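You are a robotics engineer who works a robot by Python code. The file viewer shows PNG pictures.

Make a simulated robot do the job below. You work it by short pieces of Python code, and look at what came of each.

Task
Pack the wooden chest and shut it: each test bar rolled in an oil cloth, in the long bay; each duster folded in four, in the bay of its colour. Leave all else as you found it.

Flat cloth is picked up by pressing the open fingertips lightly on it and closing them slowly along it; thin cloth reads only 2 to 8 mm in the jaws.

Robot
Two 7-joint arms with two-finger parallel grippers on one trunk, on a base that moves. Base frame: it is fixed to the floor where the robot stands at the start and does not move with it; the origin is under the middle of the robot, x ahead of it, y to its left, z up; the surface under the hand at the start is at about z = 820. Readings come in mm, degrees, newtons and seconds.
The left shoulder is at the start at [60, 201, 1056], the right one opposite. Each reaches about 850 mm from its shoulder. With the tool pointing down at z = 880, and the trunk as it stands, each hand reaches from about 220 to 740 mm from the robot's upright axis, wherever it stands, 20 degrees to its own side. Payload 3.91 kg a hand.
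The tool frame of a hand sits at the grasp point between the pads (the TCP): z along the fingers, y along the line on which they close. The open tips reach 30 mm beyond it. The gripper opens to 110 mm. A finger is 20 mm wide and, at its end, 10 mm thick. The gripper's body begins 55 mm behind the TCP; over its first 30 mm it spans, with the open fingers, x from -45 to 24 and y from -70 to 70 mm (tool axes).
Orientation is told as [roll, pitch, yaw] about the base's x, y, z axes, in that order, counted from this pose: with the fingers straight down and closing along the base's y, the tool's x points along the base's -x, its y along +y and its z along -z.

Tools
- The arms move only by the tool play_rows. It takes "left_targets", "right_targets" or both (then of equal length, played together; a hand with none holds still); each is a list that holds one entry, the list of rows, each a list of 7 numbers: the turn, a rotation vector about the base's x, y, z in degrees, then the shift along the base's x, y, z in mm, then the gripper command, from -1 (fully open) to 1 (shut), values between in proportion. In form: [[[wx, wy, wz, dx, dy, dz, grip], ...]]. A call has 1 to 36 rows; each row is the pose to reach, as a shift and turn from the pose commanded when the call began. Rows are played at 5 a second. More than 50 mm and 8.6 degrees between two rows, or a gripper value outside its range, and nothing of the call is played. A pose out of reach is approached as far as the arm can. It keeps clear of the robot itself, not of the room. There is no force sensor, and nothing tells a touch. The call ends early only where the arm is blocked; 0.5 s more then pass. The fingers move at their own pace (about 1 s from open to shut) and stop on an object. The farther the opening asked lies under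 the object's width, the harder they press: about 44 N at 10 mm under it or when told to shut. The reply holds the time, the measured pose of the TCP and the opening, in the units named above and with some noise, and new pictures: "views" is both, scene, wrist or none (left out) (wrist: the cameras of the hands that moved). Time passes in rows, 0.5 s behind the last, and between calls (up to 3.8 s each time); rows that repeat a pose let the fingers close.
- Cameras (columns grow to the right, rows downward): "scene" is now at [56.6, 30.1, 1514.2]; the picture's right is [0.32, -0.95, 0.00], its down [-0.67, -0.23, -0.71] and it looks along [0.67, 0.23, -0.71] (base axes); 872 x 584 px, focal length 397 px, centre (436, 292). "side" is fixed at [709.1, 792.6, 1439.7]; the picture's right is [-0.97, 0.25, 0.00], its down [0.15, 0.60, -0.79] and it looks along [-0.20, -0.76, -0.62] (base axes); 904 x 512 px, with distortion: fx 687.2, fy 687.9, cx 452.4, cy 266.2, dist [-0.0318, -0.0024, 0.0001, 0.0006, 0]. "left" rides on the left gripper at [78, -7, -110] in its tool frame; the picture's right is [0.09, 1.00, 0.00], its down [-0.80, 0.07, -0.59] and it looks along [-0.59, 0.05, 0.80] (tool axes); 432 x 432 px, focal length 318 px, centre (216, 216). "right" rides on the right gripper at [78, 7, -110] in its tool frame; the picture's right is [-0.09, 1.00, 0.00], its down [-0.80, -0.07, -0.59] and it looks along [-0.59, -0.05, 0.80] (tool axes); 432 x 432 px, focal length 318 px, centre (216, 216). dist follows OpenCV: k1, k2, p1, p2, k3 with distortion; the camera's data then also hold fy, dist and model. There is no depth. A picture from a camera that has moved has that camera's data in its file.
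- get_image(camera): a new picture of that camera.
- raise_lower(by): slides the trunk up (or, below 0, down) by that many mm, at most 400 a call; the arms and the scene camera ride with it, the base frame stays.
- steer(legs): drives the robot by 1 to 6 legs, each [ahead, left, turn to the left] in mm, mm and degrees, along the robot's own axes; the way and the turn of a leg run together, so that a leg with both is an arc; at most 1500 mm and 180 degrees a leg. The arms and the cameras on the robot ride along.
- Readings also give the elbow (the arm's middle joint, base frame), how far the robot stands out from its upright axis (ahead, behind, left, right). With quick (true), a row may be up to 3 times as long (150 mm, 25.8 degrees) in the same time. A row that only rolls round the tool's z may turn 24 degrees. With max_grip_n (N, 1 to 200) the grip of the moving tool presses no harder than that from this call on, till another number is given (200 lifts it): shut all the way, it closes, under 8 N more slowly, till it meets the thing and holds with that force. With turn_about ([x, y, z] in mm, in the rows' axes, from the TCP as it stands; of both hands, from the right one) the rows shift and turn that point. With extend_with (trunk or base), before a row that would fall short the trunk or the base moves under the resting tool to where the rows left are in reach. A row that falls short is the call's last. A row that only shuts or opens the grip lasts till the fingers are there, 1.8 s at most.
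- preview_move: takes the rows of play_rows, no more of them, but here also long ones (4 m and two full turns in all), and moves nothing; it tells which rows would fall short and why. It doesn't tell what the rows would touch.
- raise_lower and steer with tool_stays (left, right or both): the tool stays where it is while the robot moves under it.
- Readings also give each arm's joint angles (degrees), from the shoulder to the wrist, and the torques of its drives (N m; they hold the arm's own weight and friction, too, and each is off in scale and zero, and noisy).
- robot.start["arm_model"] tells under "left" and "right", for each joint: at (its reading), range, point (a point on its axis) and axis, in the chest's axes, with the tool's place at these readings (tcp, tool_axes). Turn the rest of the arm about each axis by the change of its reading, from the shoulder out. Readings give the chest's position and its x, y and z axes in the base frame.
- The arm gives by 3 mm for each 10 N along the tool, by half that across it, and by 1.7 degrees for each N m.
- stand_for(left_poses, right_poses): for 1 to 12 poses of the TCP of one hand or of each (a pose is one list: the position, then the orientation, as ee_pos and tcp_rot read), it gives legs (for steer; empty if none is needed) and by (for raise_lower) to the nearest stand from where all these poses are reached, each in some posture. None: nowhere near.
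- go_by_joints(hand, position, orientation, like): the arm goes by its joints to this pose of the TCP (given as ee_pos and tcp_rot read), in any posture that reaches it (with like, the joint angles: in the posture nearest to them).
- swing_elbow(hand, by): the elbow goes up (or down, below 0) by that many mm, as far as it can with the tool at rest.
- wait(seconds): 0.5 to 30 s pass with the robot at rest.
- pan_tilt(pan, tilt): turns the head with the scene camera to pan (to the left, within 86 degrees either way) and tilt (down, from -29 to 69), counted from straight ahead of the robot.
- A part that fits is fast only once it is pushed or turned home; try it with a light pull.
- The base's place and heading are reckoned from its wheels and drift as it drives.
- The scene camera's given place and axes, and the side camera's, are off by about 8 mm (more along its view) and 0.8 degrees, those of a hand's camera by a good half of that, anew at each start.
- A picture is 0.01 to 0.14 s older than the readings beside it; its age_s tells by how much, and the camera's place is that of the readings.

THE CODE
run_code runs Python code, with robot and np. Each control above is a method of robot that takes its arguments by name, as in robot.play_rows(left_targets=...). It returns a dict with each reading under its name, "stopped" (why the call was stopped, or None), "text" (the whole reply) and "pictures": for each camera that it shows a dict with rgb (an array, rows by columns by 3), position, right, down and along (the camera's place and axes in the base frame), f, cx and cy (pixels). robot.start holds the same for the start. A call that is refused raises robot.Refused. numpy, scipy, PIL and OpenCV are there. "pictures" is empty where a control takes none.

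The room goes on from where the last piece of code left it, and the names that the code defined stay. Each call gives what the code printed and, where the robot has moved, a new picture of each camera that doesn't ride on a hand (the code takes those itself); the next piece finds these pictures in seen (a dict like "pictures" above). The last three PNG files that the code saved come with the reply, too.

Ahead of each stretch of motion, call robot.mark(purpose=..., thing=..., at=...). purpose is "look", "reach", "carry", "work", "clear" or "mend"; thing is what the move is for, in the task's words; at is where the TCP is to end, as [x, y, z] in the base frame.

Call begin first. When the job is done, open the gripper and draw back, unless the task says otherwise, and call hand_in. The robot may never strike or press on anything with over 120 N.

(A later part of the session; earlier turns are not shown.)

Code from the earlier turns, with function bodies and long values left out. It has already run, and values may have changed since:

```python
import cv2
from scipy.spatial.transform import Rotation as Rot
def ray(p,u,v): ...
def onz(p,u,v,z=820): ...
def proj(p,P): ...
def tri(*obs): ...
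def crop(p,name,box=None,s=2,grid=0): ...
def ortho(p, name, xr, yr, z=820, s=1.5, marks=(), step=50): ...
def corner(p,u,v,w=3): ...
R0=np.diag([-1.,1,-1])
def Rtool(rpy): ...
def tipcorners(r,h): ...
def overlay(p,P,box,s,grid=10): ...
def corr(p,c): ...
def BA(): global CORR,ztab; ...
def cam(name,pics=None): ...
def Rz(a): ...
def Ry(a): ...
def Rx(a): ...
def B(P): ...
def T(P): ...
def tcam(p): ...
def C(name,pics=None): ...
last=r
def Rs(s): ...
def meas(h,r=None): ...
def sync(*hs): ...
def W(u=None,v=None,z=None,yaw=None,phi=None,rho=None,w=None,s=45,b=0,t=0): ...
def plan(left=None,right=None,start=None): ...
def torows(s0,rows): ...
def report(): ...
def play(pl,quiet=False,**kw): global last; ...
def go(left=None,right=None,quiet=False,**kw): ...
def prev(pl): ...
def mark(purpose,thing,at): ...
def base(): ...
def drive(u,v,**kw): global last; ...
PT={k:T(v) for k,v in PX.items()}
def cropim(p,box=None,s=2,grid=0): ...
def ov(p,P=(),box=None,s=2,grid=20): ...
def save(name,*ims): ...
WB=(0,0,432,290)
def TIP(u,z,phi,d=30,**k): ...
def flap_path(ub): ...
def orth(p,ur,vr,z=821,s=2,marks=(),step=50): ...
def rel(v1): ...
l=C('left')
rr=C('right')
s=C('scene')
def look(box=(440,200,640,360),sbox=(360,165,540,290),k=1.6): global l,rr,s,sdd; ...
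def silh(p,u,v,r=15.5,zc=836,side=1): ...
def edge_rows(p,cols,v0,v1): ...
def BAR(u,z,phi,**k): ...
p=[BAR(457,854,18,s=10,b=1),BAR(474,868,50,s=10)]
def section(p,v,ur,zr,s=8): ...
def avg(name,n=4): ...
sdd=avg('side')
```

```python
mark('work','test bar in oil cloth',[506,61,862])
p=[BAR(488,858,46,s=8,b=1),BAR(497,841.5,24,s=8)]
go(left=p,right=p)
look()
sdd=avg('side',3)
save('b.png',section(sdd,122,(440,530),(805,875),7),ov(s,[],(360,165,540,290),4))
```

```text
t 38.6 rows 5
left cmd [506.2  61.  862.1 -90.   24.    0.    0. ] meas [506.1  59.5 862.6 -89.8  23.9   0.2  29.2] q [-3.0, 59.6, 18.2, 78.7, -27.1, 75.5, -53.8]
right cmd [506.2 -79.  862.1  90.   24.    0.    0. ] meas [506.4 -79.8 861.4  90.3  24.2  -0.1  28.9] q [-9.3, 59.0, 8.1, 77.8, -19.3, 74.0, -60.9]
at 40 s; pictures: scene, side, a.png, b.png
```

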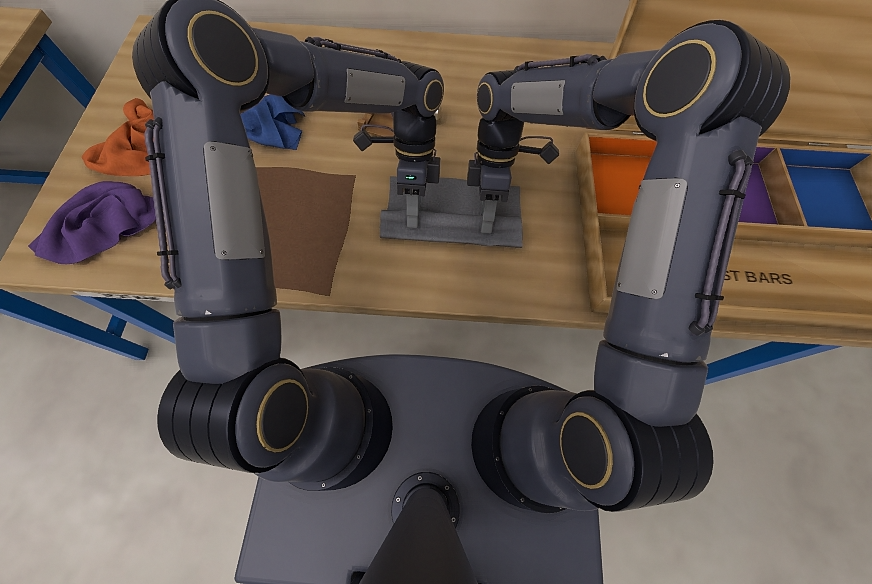

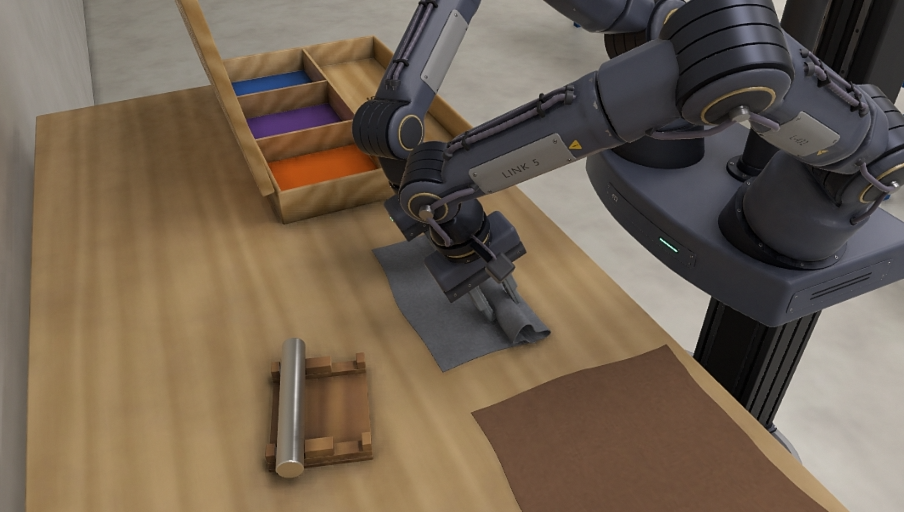

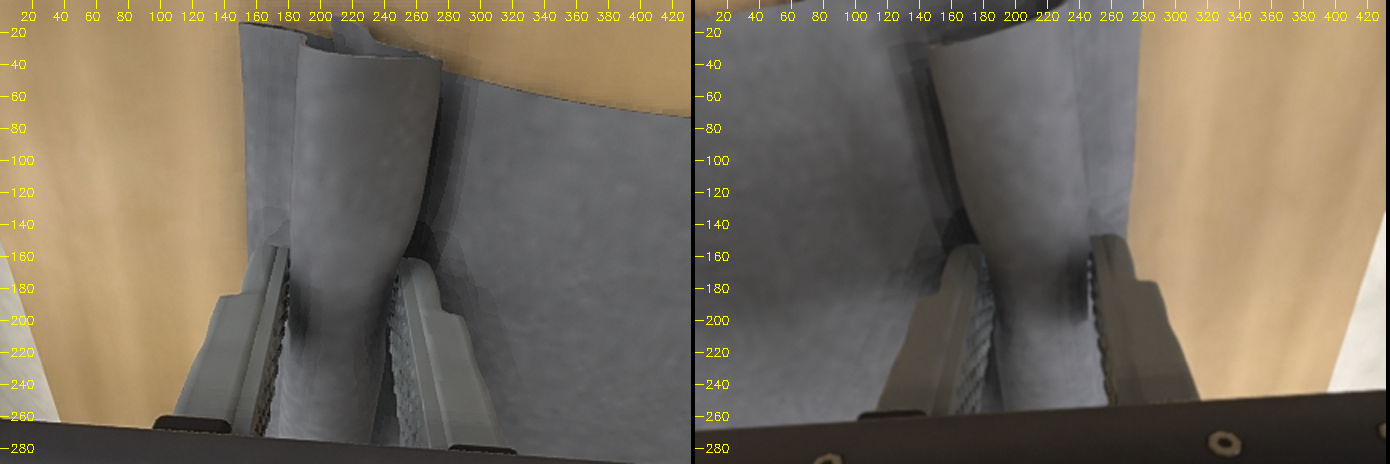

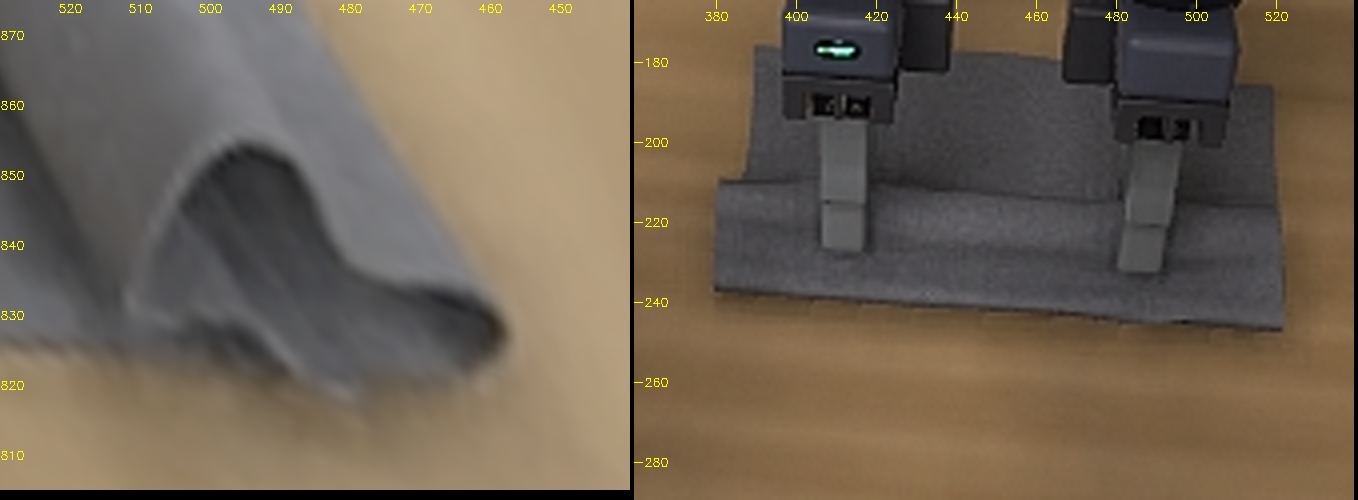

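```python
mark('work','test bar in oil cloth',[473,61,861])
p=[BAR(464,840.3,24,s=8)]
go(left=p,right=p)
look()
sdd=avg('side',3)
save('b.png',section(sdd,122,(420,510),(805,875),7),ov(s,[],(360,165,540,290),4))
```

```text
t 41.4 rows 5
left cmd [473.2  61.  860.9 -90.   24.    0.    0. ] meas [472.6  60.9 861.9 -89.8  23.9   0.1  29.2] q [-2.9, 56.1, 18.4, 87.2, -26.8, 71.1, -51.2]
right cmd [473.2 -79.  860.9  90.   24.    0.    0. ] meas [473.2 -78.3 861.   90.2  24.3   0.   28.9] q [-9.7, 55.4, 8.3, 86.5, -19.1, 69.3, -58.6]
at 43 s; pictures: scene, side, a.png, b.png
```

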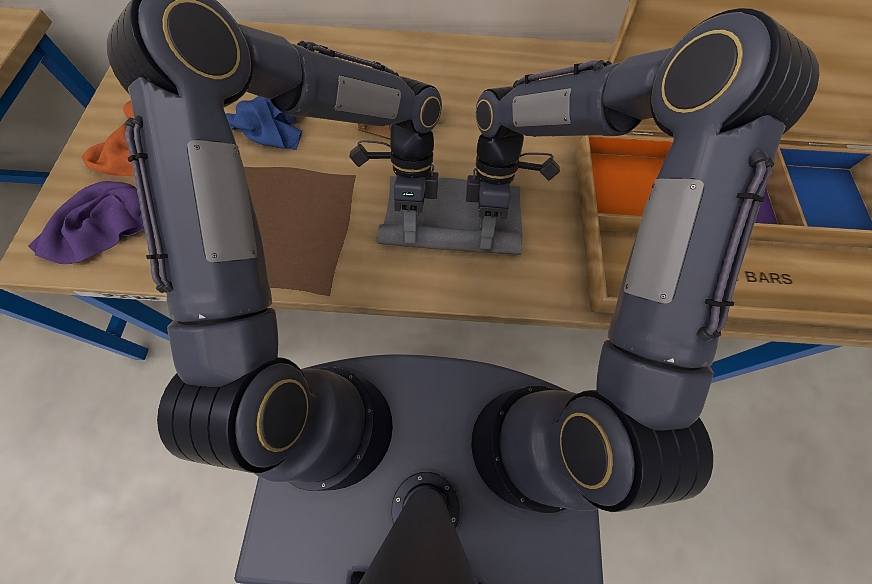

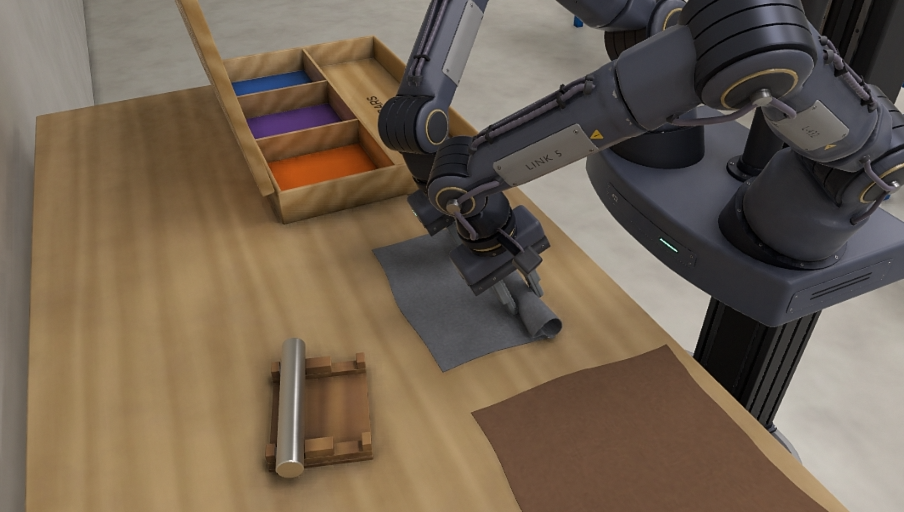

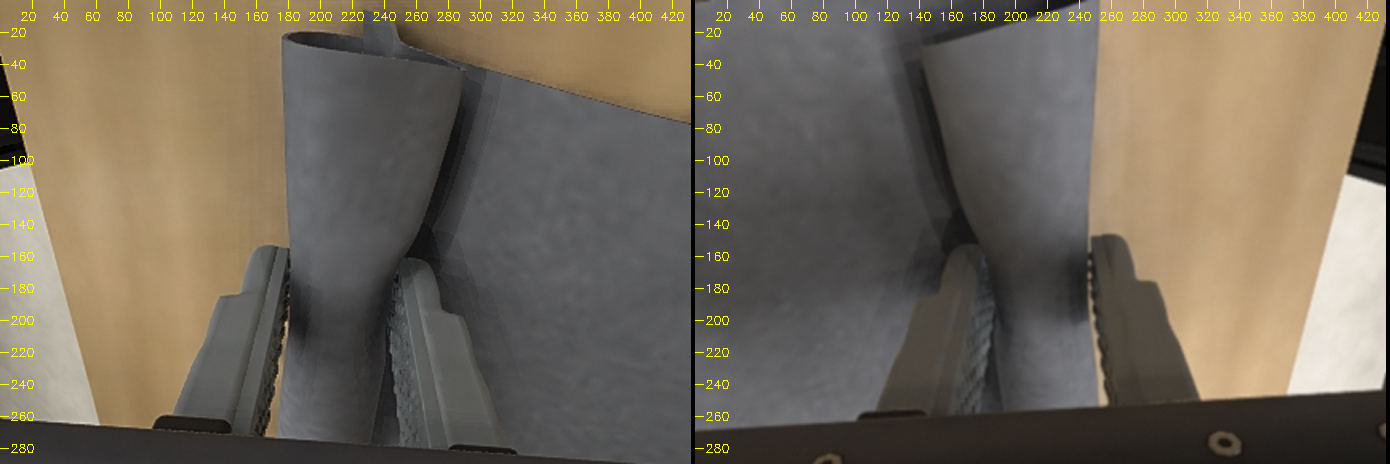

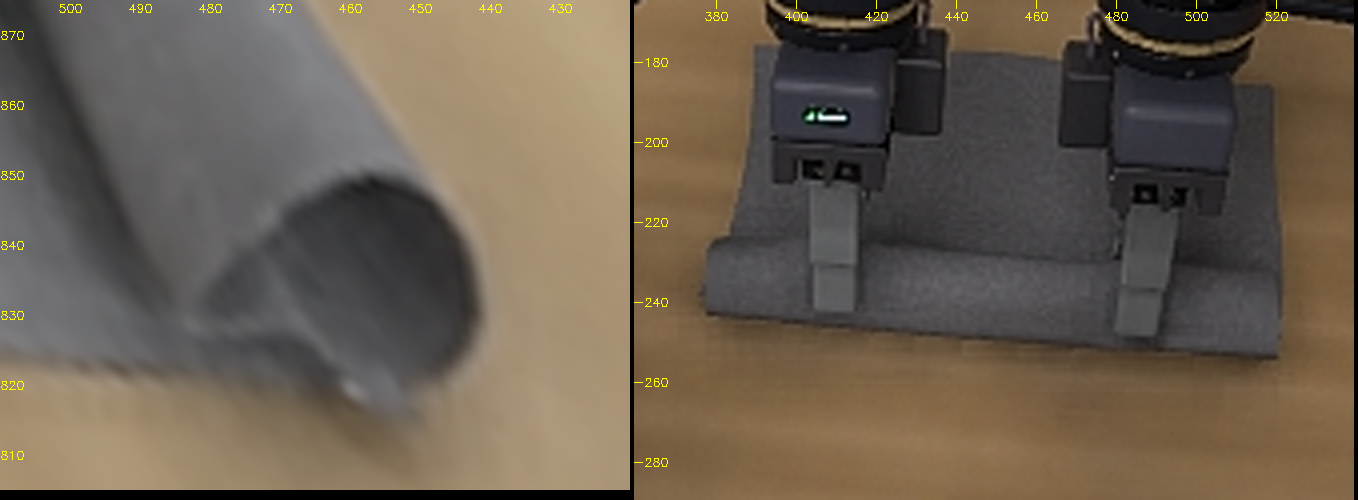

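```python
mark('work','test bar in oil cloth',[432,61,870])
p=[BAR(463,836.8,18,t=2),BAR(461.5,838,18,w=39,t=2),W(t=1),TIP(467,864,12,s=14,b=1),TIP(445,868,0,w=20,s=16,b=1),TIP(428,852,0,w=0,s=16)]
go(left=p,right=p)
look()
sdd=avg('side',2)
save('b.png',section(sdd,122,(420,510),(805,875),7),ov(s,[],(360,165,540,290),4))
for c,v in edge_rows(s,[382,445,455,517],236,262): print(c,round(v,1),silh(s,c,v,16,837))
```

```text
t 45.5 rows 11
left cmd [428.  61. 882. -90.   0.   0.   0.] meas [428.4  60.5 882.4 -89.8  -0.2   0.1   0. ] q [-11.9, 39.5, 13.2, 114.5, -41.6, 43.0, -31.5]
right cmd [428. -79. 882.  90.   0.   0.   0.] meas [428.  -79.2 882.6  90.2   0.    0.1   0. ] q [-21.3, 38.9, 1.3, 114.2, -31.7, 39.1, -41.7]
382 240.4 [461.3 113.6 837. ]
445 244.6 [462.   -4.5 837. ]
455 245.6 [461.5 -23.2 837. ]
517 250.5 [ 460.6 -139.1  837. ]
at 46 s; pictures: scene, side, a.png, b.png
```

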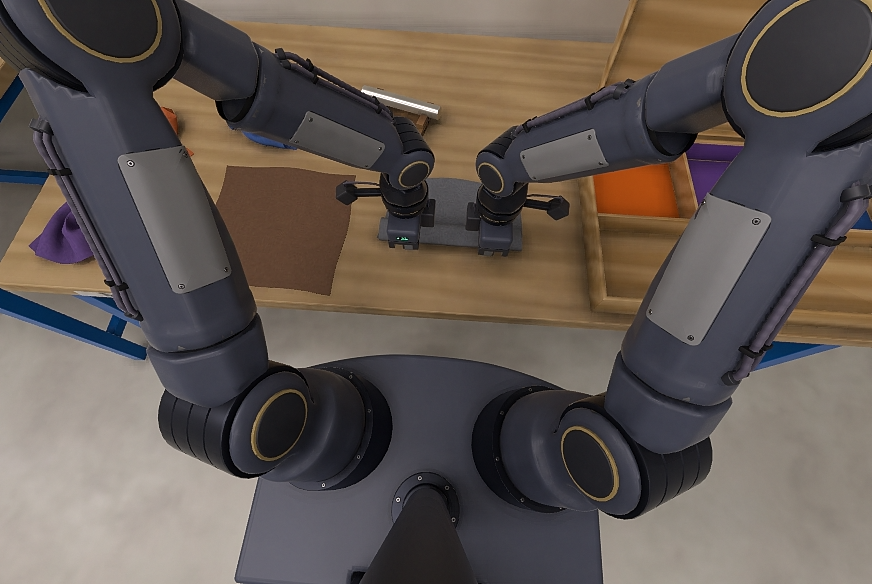

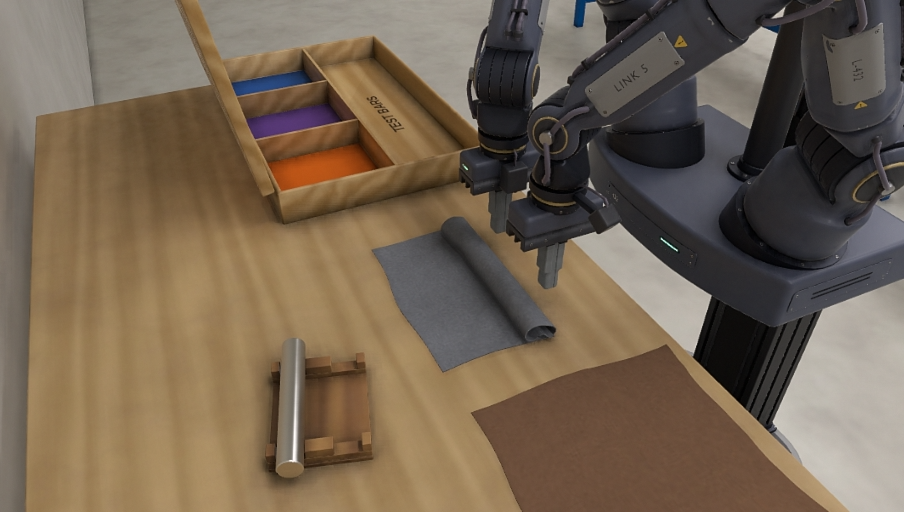

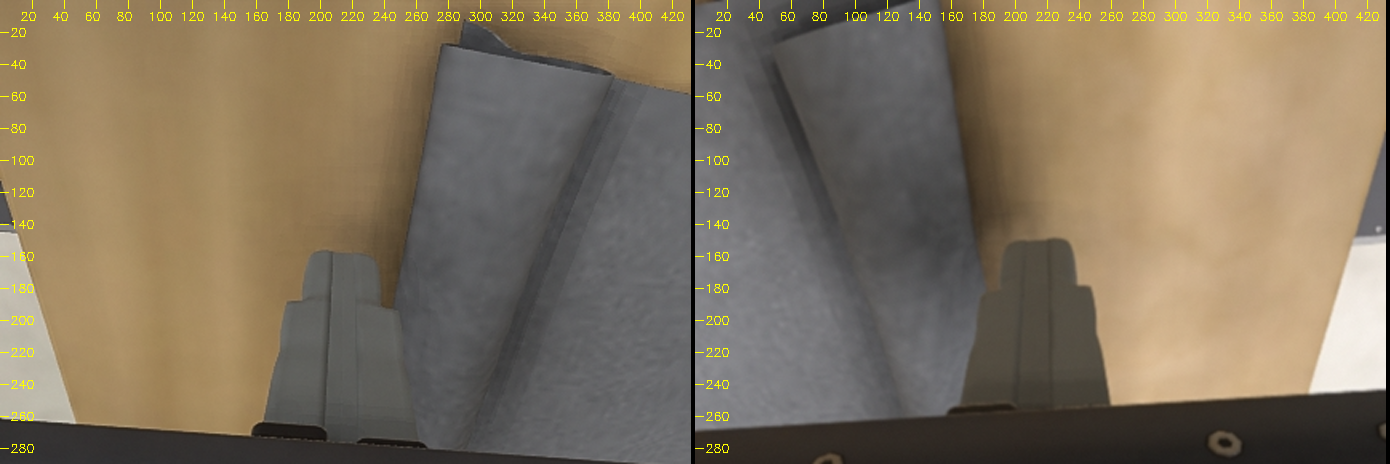

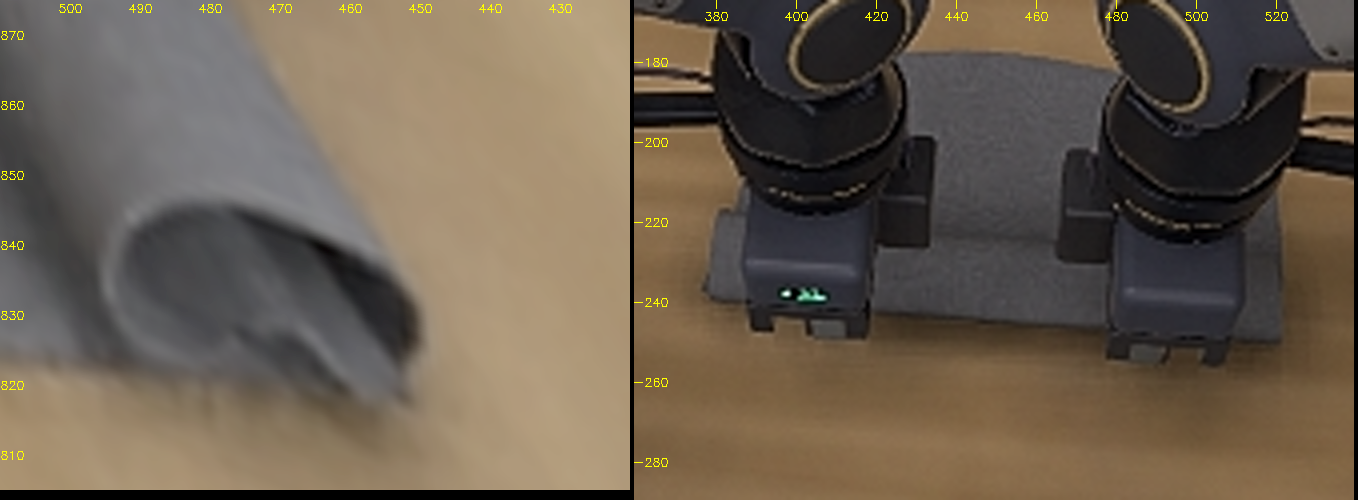

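```python
def stroke(uc,R=16,zc=837,pen=2.5,flat=14,s=9,back=8):
    rho=2.5; p=[]
    p.append(TIP(uc-R-10-back,827,0,s=14,b=.7))
    c=uc+8
    for ps in(-90,-67.5,-45,-22.5,0):
        a=np.radians(ps); cc=c+.85*(R+rho)*(a+np.pi/2); r=R+rho-pen*min(1,(ps+90)/60)
        p.append(TIP(cc+r*np.sin(a)-10+rho,zc+r*np.cos(a)-rho,0,s=s,b=1))
    ue=cc-10+rho+2*flat; zt=zc+R-pen
    p.append(TIP(ue-4,zt,0,s=s,b=.5)); p.append(TIP(ue,zt,0,t=1))
    p.append(TIP(ue,zt+13,0,s=10,b=.8))
    return p,cc+flat
print([silh(s,445,224,16,837,-1)],[silh(l,*a,16,837,-1) for a in((340,150),(305,245))],[silh(rr,*a,16,837,-1) for a in((90,140),(120,235))])
p,un=stroke(476); print(un)
p+=[TIP(un-20,866,0,s=18,b=1),TIP(un-42,855,0,s=18)]
mark('work','test bar in oil cloth',[un+6,61,881])
go(left=p,right=p)
look()
sdd=avg('side',2)
save('b.png',section(sdd,122,(470,560),(805,875),7),ov(s,[],(360,165,540,290),4))
```

```text
[array([469.5,  -1.6, 837. ])] [array([474.7,  72.4, 837. ]), array([473.8,   8.2, 837. ])] [array([472.8, -92.8, 837. ]), array([473.9, -31.2, 837. ])]
522.7007722388498
t 49.6 rows 18
left cmd [480.7  61.  885.  -90.    0.    0.    0. ] meas [479.9  59.2 886.8 -89.9  -0.1   0.1   0. ] q [-9.6, 43.4, 13.8, 104.2, -39.7, 48.1, -38.1]
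right cmd [480.7 -79.  885.   90.    0.    0.    0. ] meas [480.8 -78.1 887.1  90.2   0.   -0.    0. ] q [-17.7, 42.8, 3.1, 103.4, -30.3, 45.1, -47.2]
at 50 s; pictures: scene, side, a.png, b.png
```

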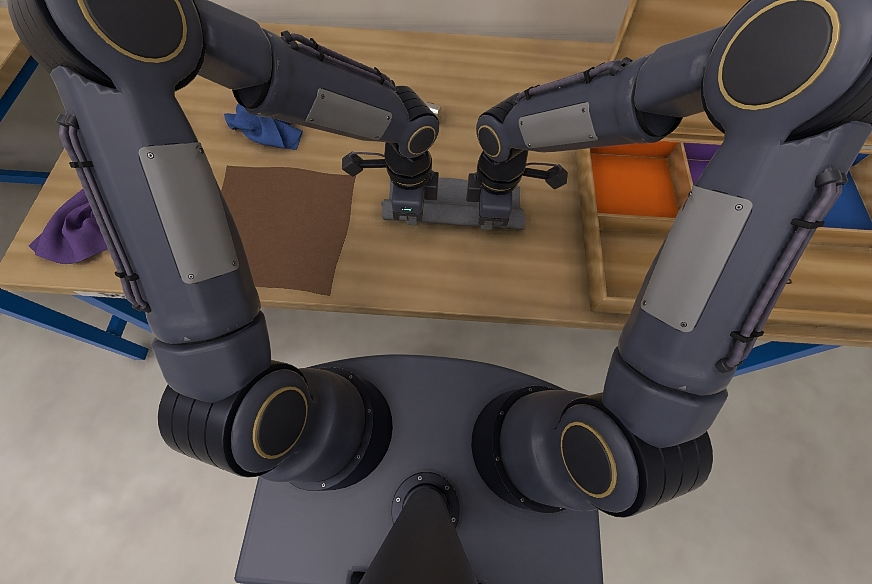

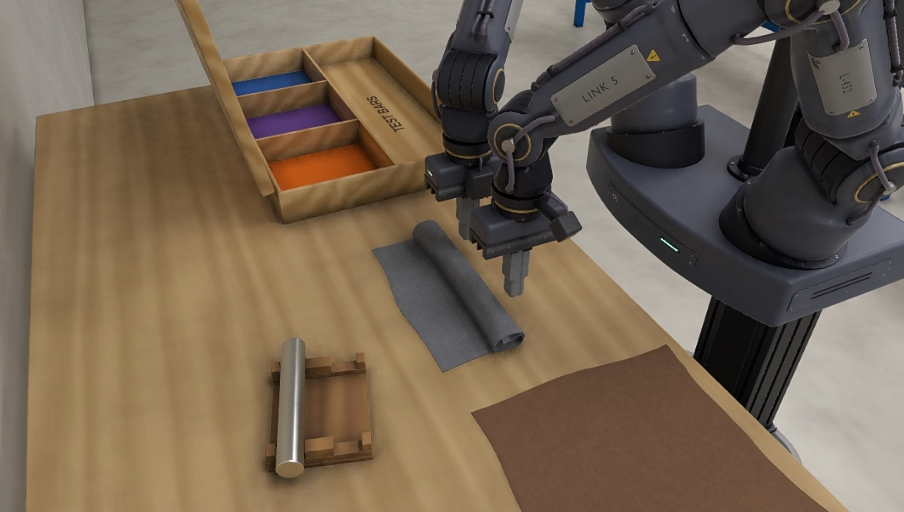

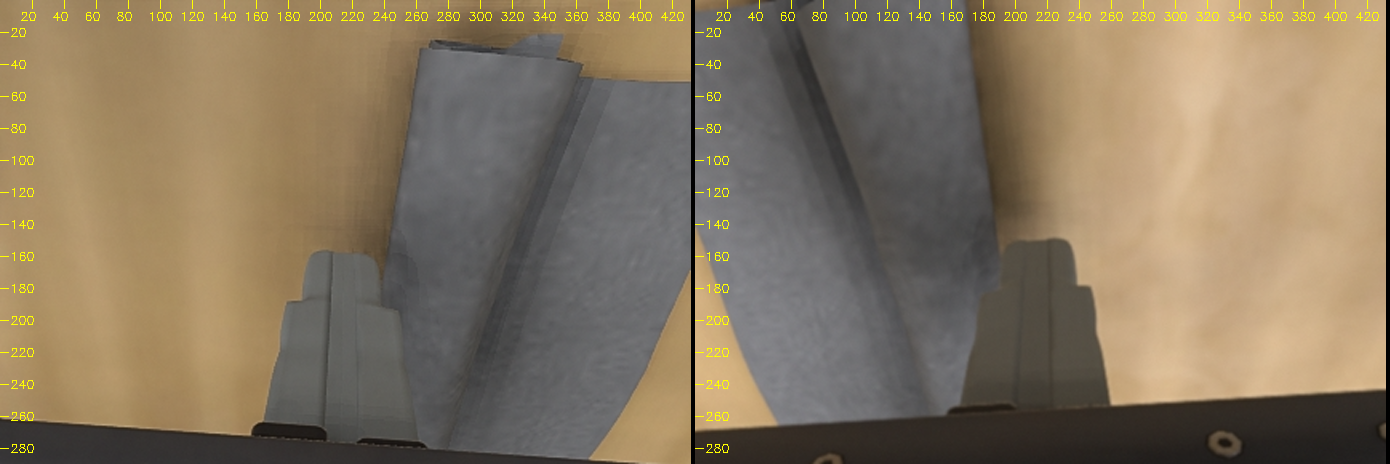

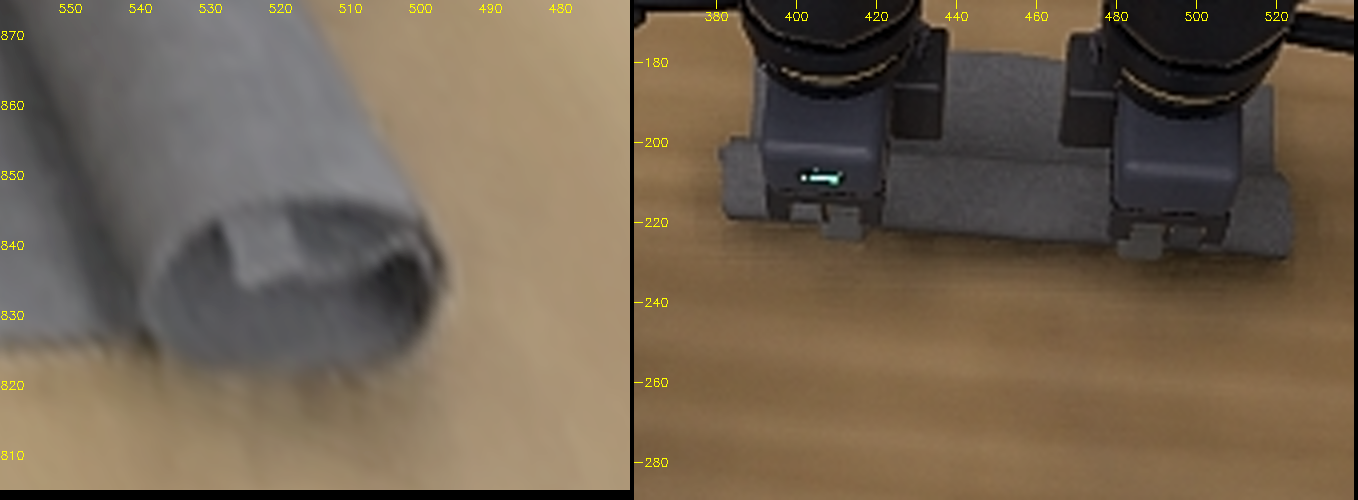

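```python
print([silh(l,*a,16,837,-1) for a in((322,150),(295,235))],[silh(rr,*a,16,837,-1) for a in((105,140),(135,235))])
p,un=stroke(521,R=16.5,zc=837.3,pen=2.5,back=9); print(un)
p+=[TIP(un-20,867,0,s=18,b=1),TIP(un-42,856,0,s=18)]
mark('work','test bar in oil cloth',[un+6,61,881])
go(left=p,right=p)
look()
sdd=avg('side',2)
save('b.png',section(sdd,122,(520,610),(805,875),7),ov(s,[],(360,165,540,290),4))
```

```text
[array([517.3,  69.4, 837. ]), array([517.2,  12.5, 837. ])] [array([520.6, -88. , 837. ]), array([520. , -23.8, 837. ])]
568.3683606777375
t 53.8 rows 19
left cmd [526.4  61.  886.  -90.    0.    0.    0. ] meas [527.6  59.4 886.6 -89.8  -0.2   0.1   0. ] q [-8.2, 47.7, 14.0, 93.9, -38.2, 52.6, -43.6]
right cmd [526.4 -79.  886.   90.    0.    0.    0. ] meas [527.9 -78.3 886.7  90.2   0.   -0.    0. ] q [-15.2, 47.3, 4.1, 93.2, -29.4, 49.9, -51.6]
at 54 s; pictures: scene, side, a.png, b.png
```

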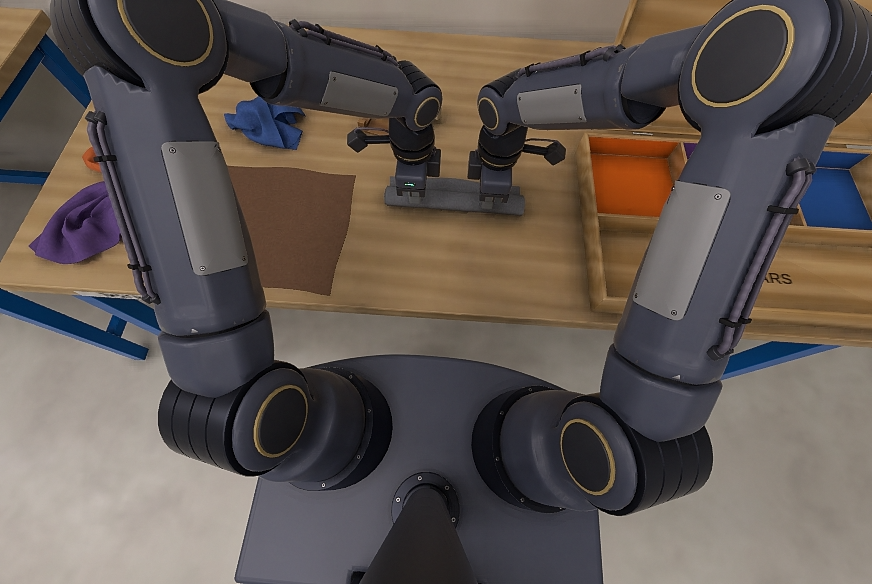

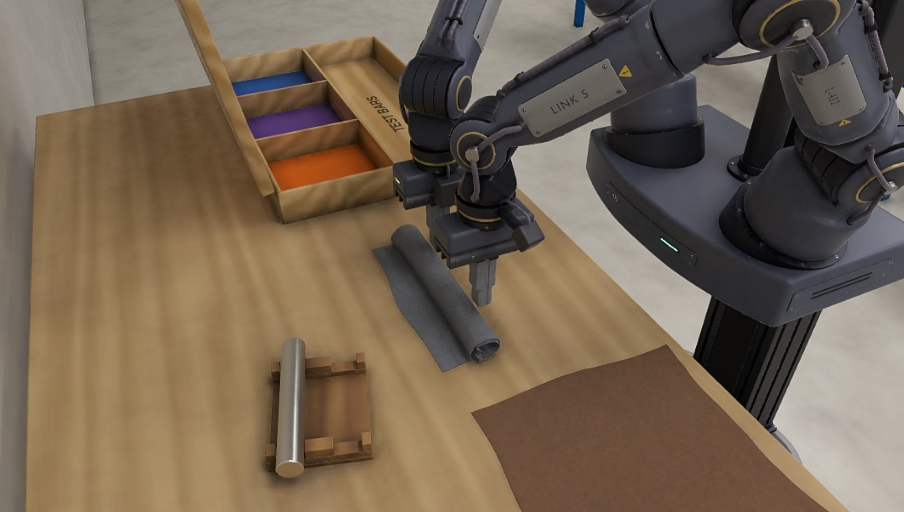

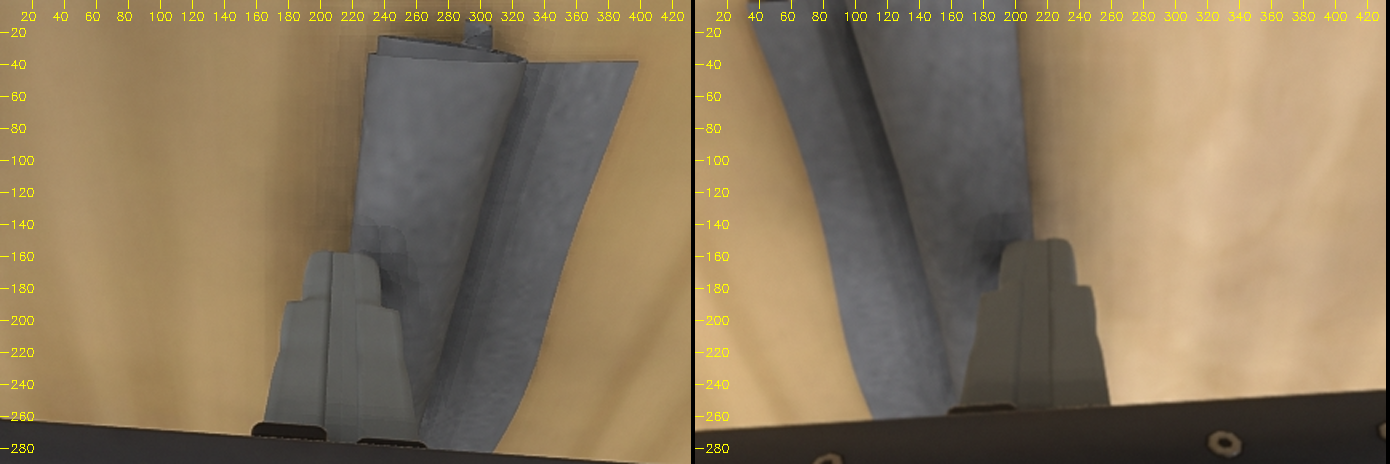

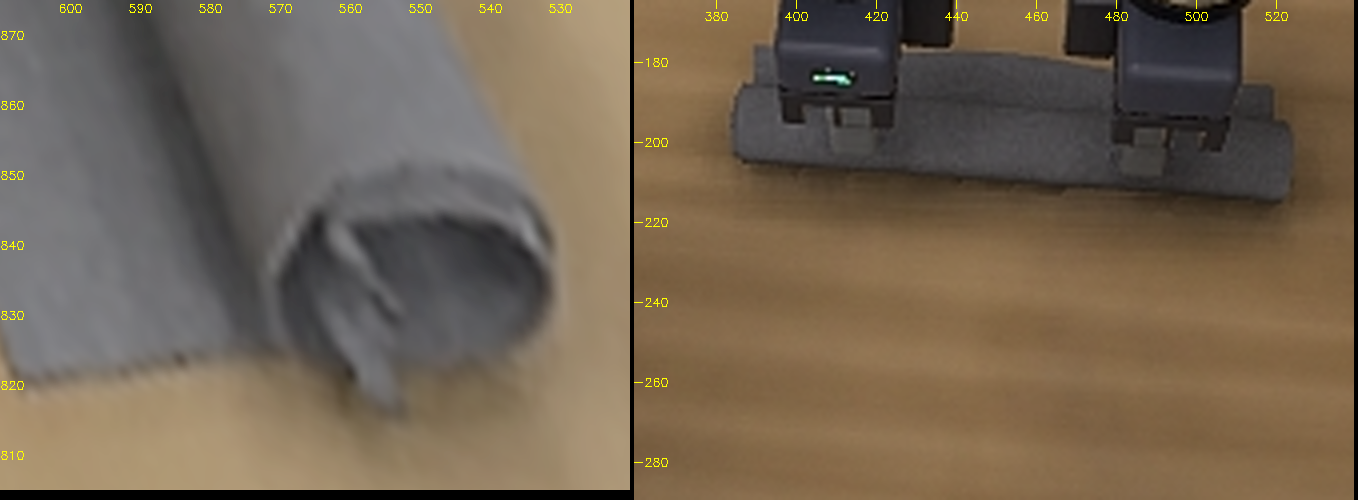

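```python
p,un=stroke(557,R=17,zc=838,pen=2.5,back=12,flat=16); print(un)
p=[TIP(517,850,0,s=14,b=1)]+p
mark('work','test bar in oil cloth',[un+8,61,882])
go(left=p+[W(z=905,s=20,b=1),W(520,200,960)],right=p+[W(z=905,s=20,b=1),W(un,-10,915,w=58)])
look()
sdd=avg('side',2)
save('b.png',section(sdd,122,(560,650),(805,875),7),ov(s,[],(360,135,540,260),4))
```

```text
607.0359491166254
t 59.0 rows 21
left cmd [520. 200. 960. -90.   0.   0.   0.] meas [521.8 198.5 959.7 -89.8  -0.1   0.1   0. ] q [8.4, 30.6, 17.3, 97.4, -33.6, 60.2, -63.5]
right cmd [607. -10. 915.  90.   0.   0.  58.] meas [605.5 -10.3 916.7  90.1   0.1  -0.1  58.4] q [-19.5, 59.6, 6.7, 65.5, -26.5, 66.0, -54.3]
at 59 s; pictures: scene, side, a.png, b.png
```

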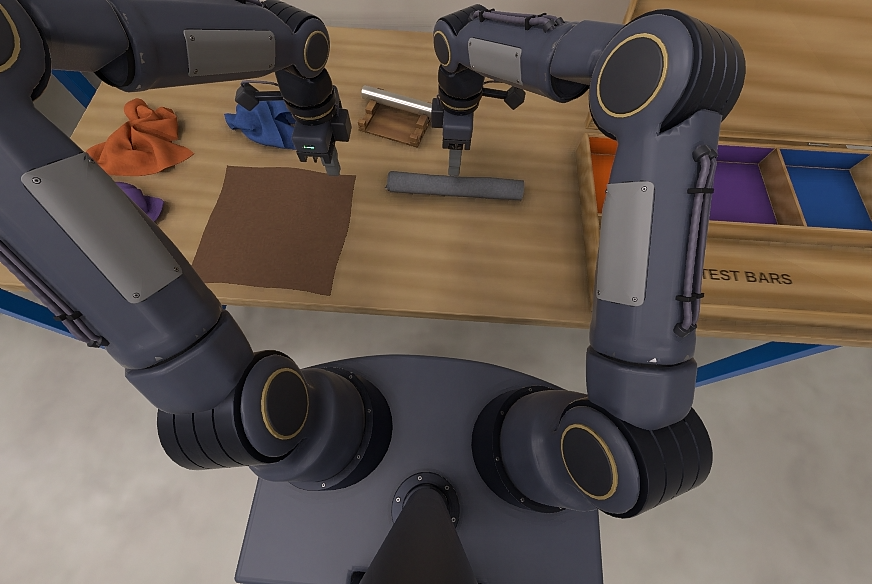

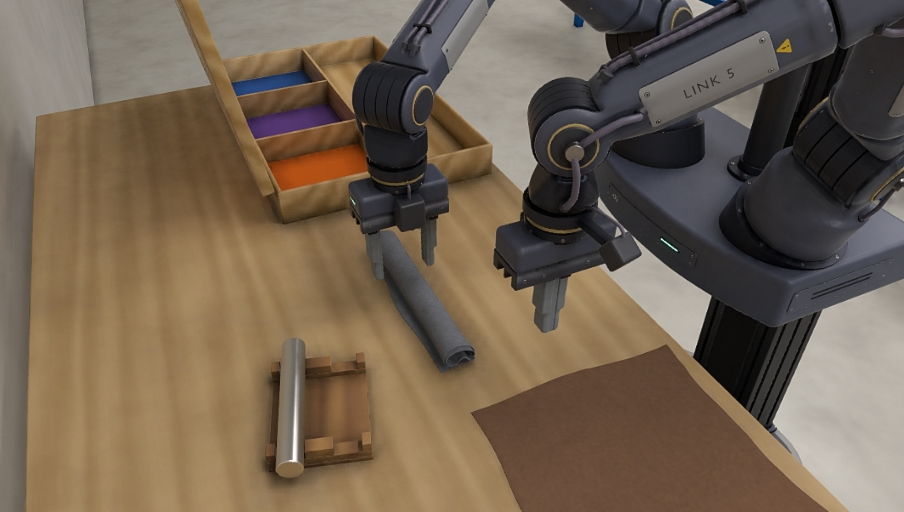

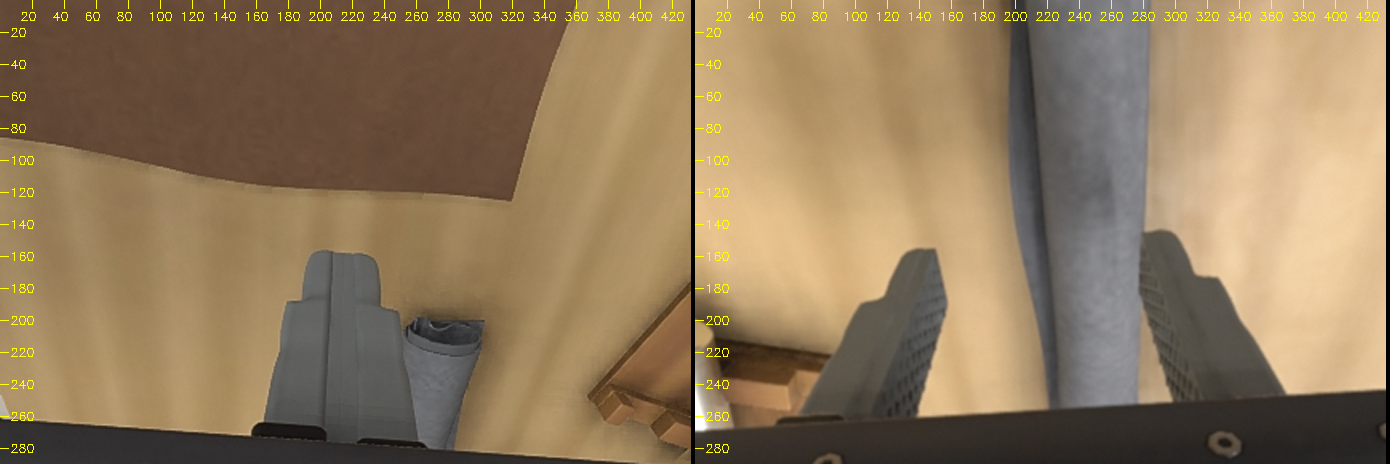

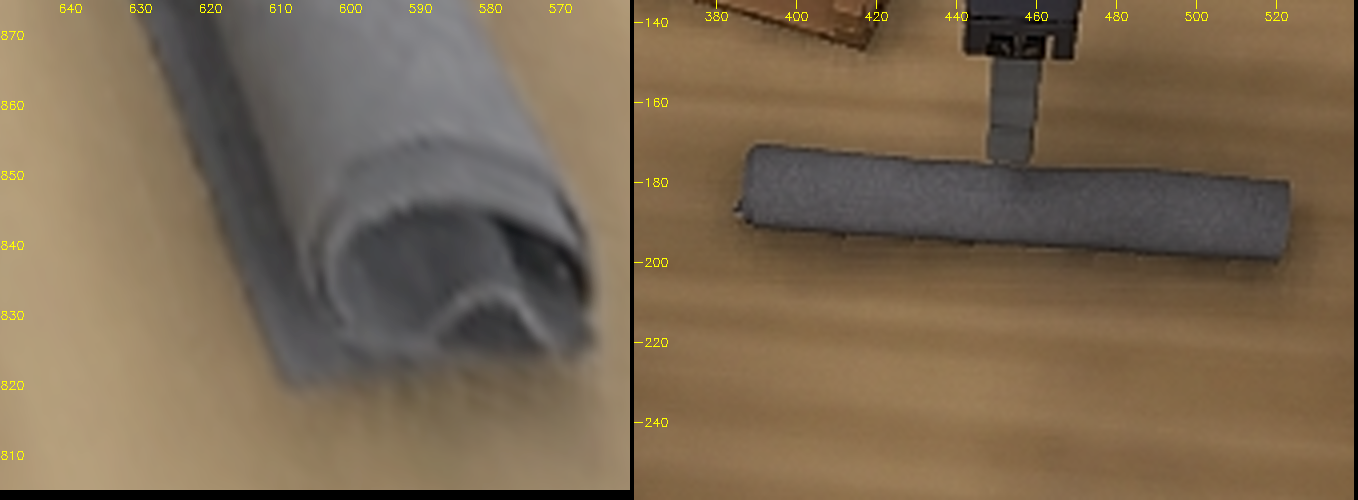

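```python
def ORI(R,yref=0):
    e=Rot.from_matrix(R@R0).as_euler('XYZ',degrees=True); y=e[2]+360*round((yref-e[2])/360)
    return dict(yaw=y,phi=e[1],rho=e[0])
def POSE(P,R,d,yref=0,**k):
    t=np.array(P,float)-d*R[:,2]; return W(*t,**ORI(R,yref),**k)
print([silh(rr,*a,19,838,sd_) for a,sd_ in(((214,110),-1),((281,110),1),((223,230),-1),((278,230),1))])
mark('reach','rolled test bar',[587,-10,857])
go(right=[W(587,-10,890,w=62,s=20,b=1),W(z=857,s=16),W(w=0,t=1)])
assert last['right_width']>28
Rb2=Rz(-15.6)@Ry(-17)@Rz(-90)@R0
b2c=np.array([789,117.5,849.5])
pl=plan(right=[W(z=945,s=22,b=1),W(500,-330,965,b=1),W(490,-500,950,90.5)],left=[W(),W(650,160,950,-98,-8,w=42,b=1),POSE(b2c,Rb2,22+50,-90)])
prev(pl)
mark('carry','rolled test bar',[465,-500,864])
play(pl)
l=C('left'); rr=C('right'); sdd=C('side'); s=C('scene')
save('a.png',ov(l,[PT['bar2L'],PT['bar2R'],b2c],WB,1.6),ov(rr,[],WB,1.6))
save('b.png',ov(sdd,[],(280,0,520,180),3))
```

```text
[array([586.9, -22.6, 838. ]), array([586.8, -19.4, 838. ]), array([587.8,  66. , 838. ]), array([585.6,  69.4, 838. ])]
t 61.3 rows 5
left cmd [520. 200. 960. -90.   0.   0.   0.] meas [521.8 198.5 959.8 -89.8  -0.1   0.1   0. ] q [8.4, 30.6, 17.3, 97.3, -33.6, 60.2, -63.5]
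right cmd [587. -10. 857.  90.   0.   0.   0.] meas [586.5  -9.6 855.2  90.2   0.1   0.5  30.3] q [-18.4, 62.3, 5.3, 72.6, -28.1, 56.0, -51.6]
every row is in reach
t 65.7 rows 16
left cmd [ 768.7  123.2  918.4 -106.3  -16.4   -4.7   42. ] meas [ 767.3  122.6  920.6 -106.4  -16.4   -4.6   42. ] q [-0.1, 67.9, 19.5, 40.3, -39.8, 62.1, -86.8]
right cmd [ 490.  -500.   950.    90.5    0.     0.     0. ] meas [ 489.9 -503.4  950.8   90.7   -0.1    0.2   30.3] q [32.2, 28.9, 1.4, 79.9, -20.0, 61.9, -114.4]
at 66 s; pictures: scene, side, a.png, b.png
```

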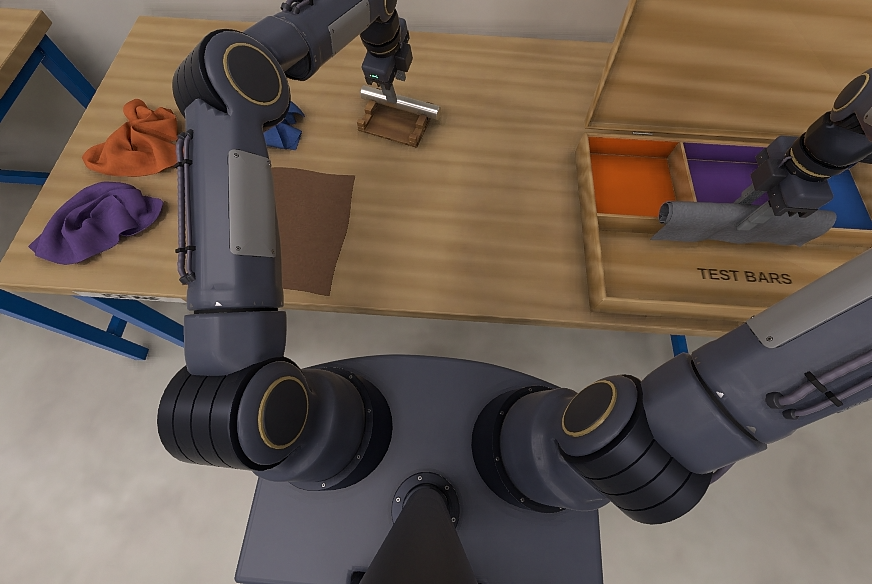

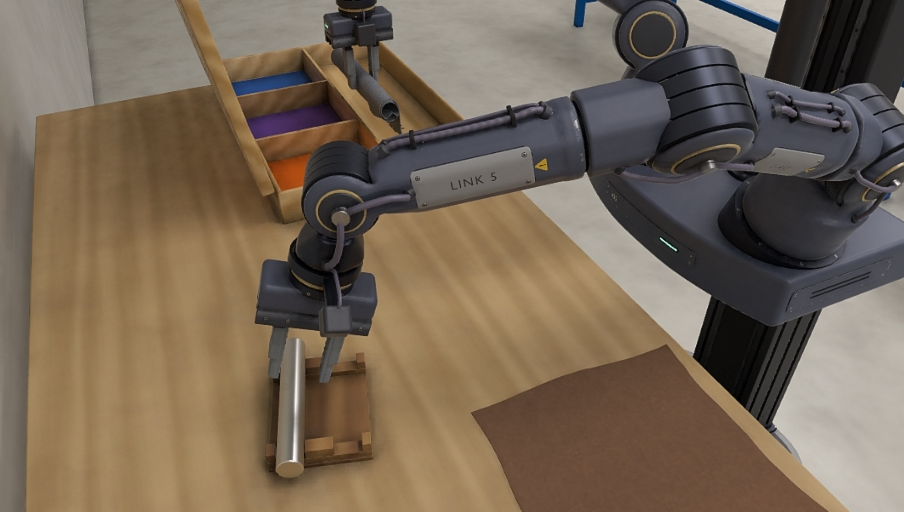

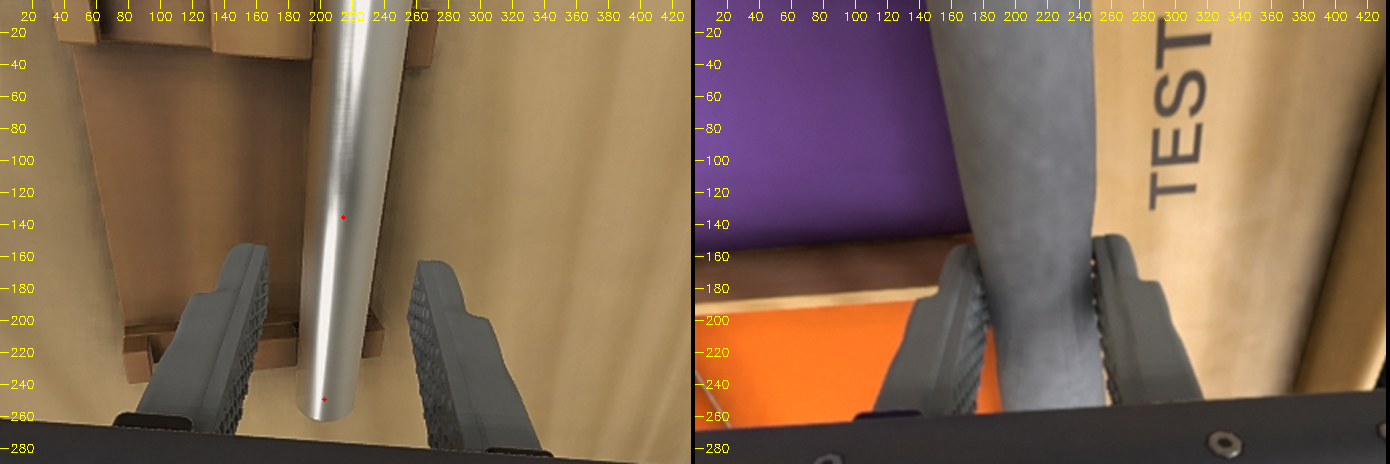

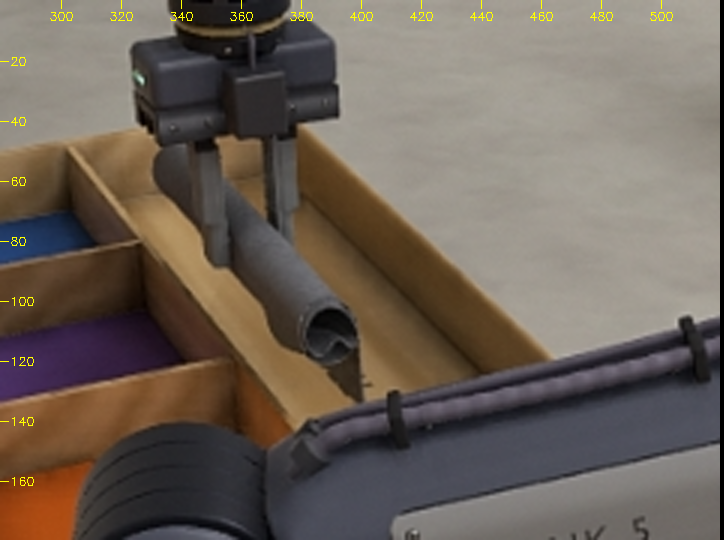

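```python
go(right=[W(462,-500,900,s=20,b=1),W(425,-500,878,s=14,b=1),W(399,-500,867,s=12,b=.6),W(398,-500,861.5,t=1.5)])
print(last['right_joint torques'])
rr=C('right'); sdd=C('side'); s=C('scene')
save('a.png',ov(sdd,[],(320,20,500,180),3),ov(rr,[],WB,1.6))
```

```text
t 71.9 rows 10
left cmd [ 768.7  123.2  918.4 -106.3  -16.4   -4.7   42. ] meas [ 768.   121.5  919.5 -106.4  -16.4   -4.6   42. ] q [0.0, 68.0, 19.5, 40.1, -39.8, 62.2, -87.0]
right cmd [ 398.  -500.   861.5   90.5    0.     0.     0. ] meas [ 398.7 -499.2  862.5   90.5    0.1    0.2   30.3] q [40.5, 27.3, -1.2, 100.0, -21.8, 41.3, -117.6]
[-3.95, -15.82, 2.01, -4.61, -0.08, 0.16, -0.04]
at 72 s; pictures: scene, side, a.png
```

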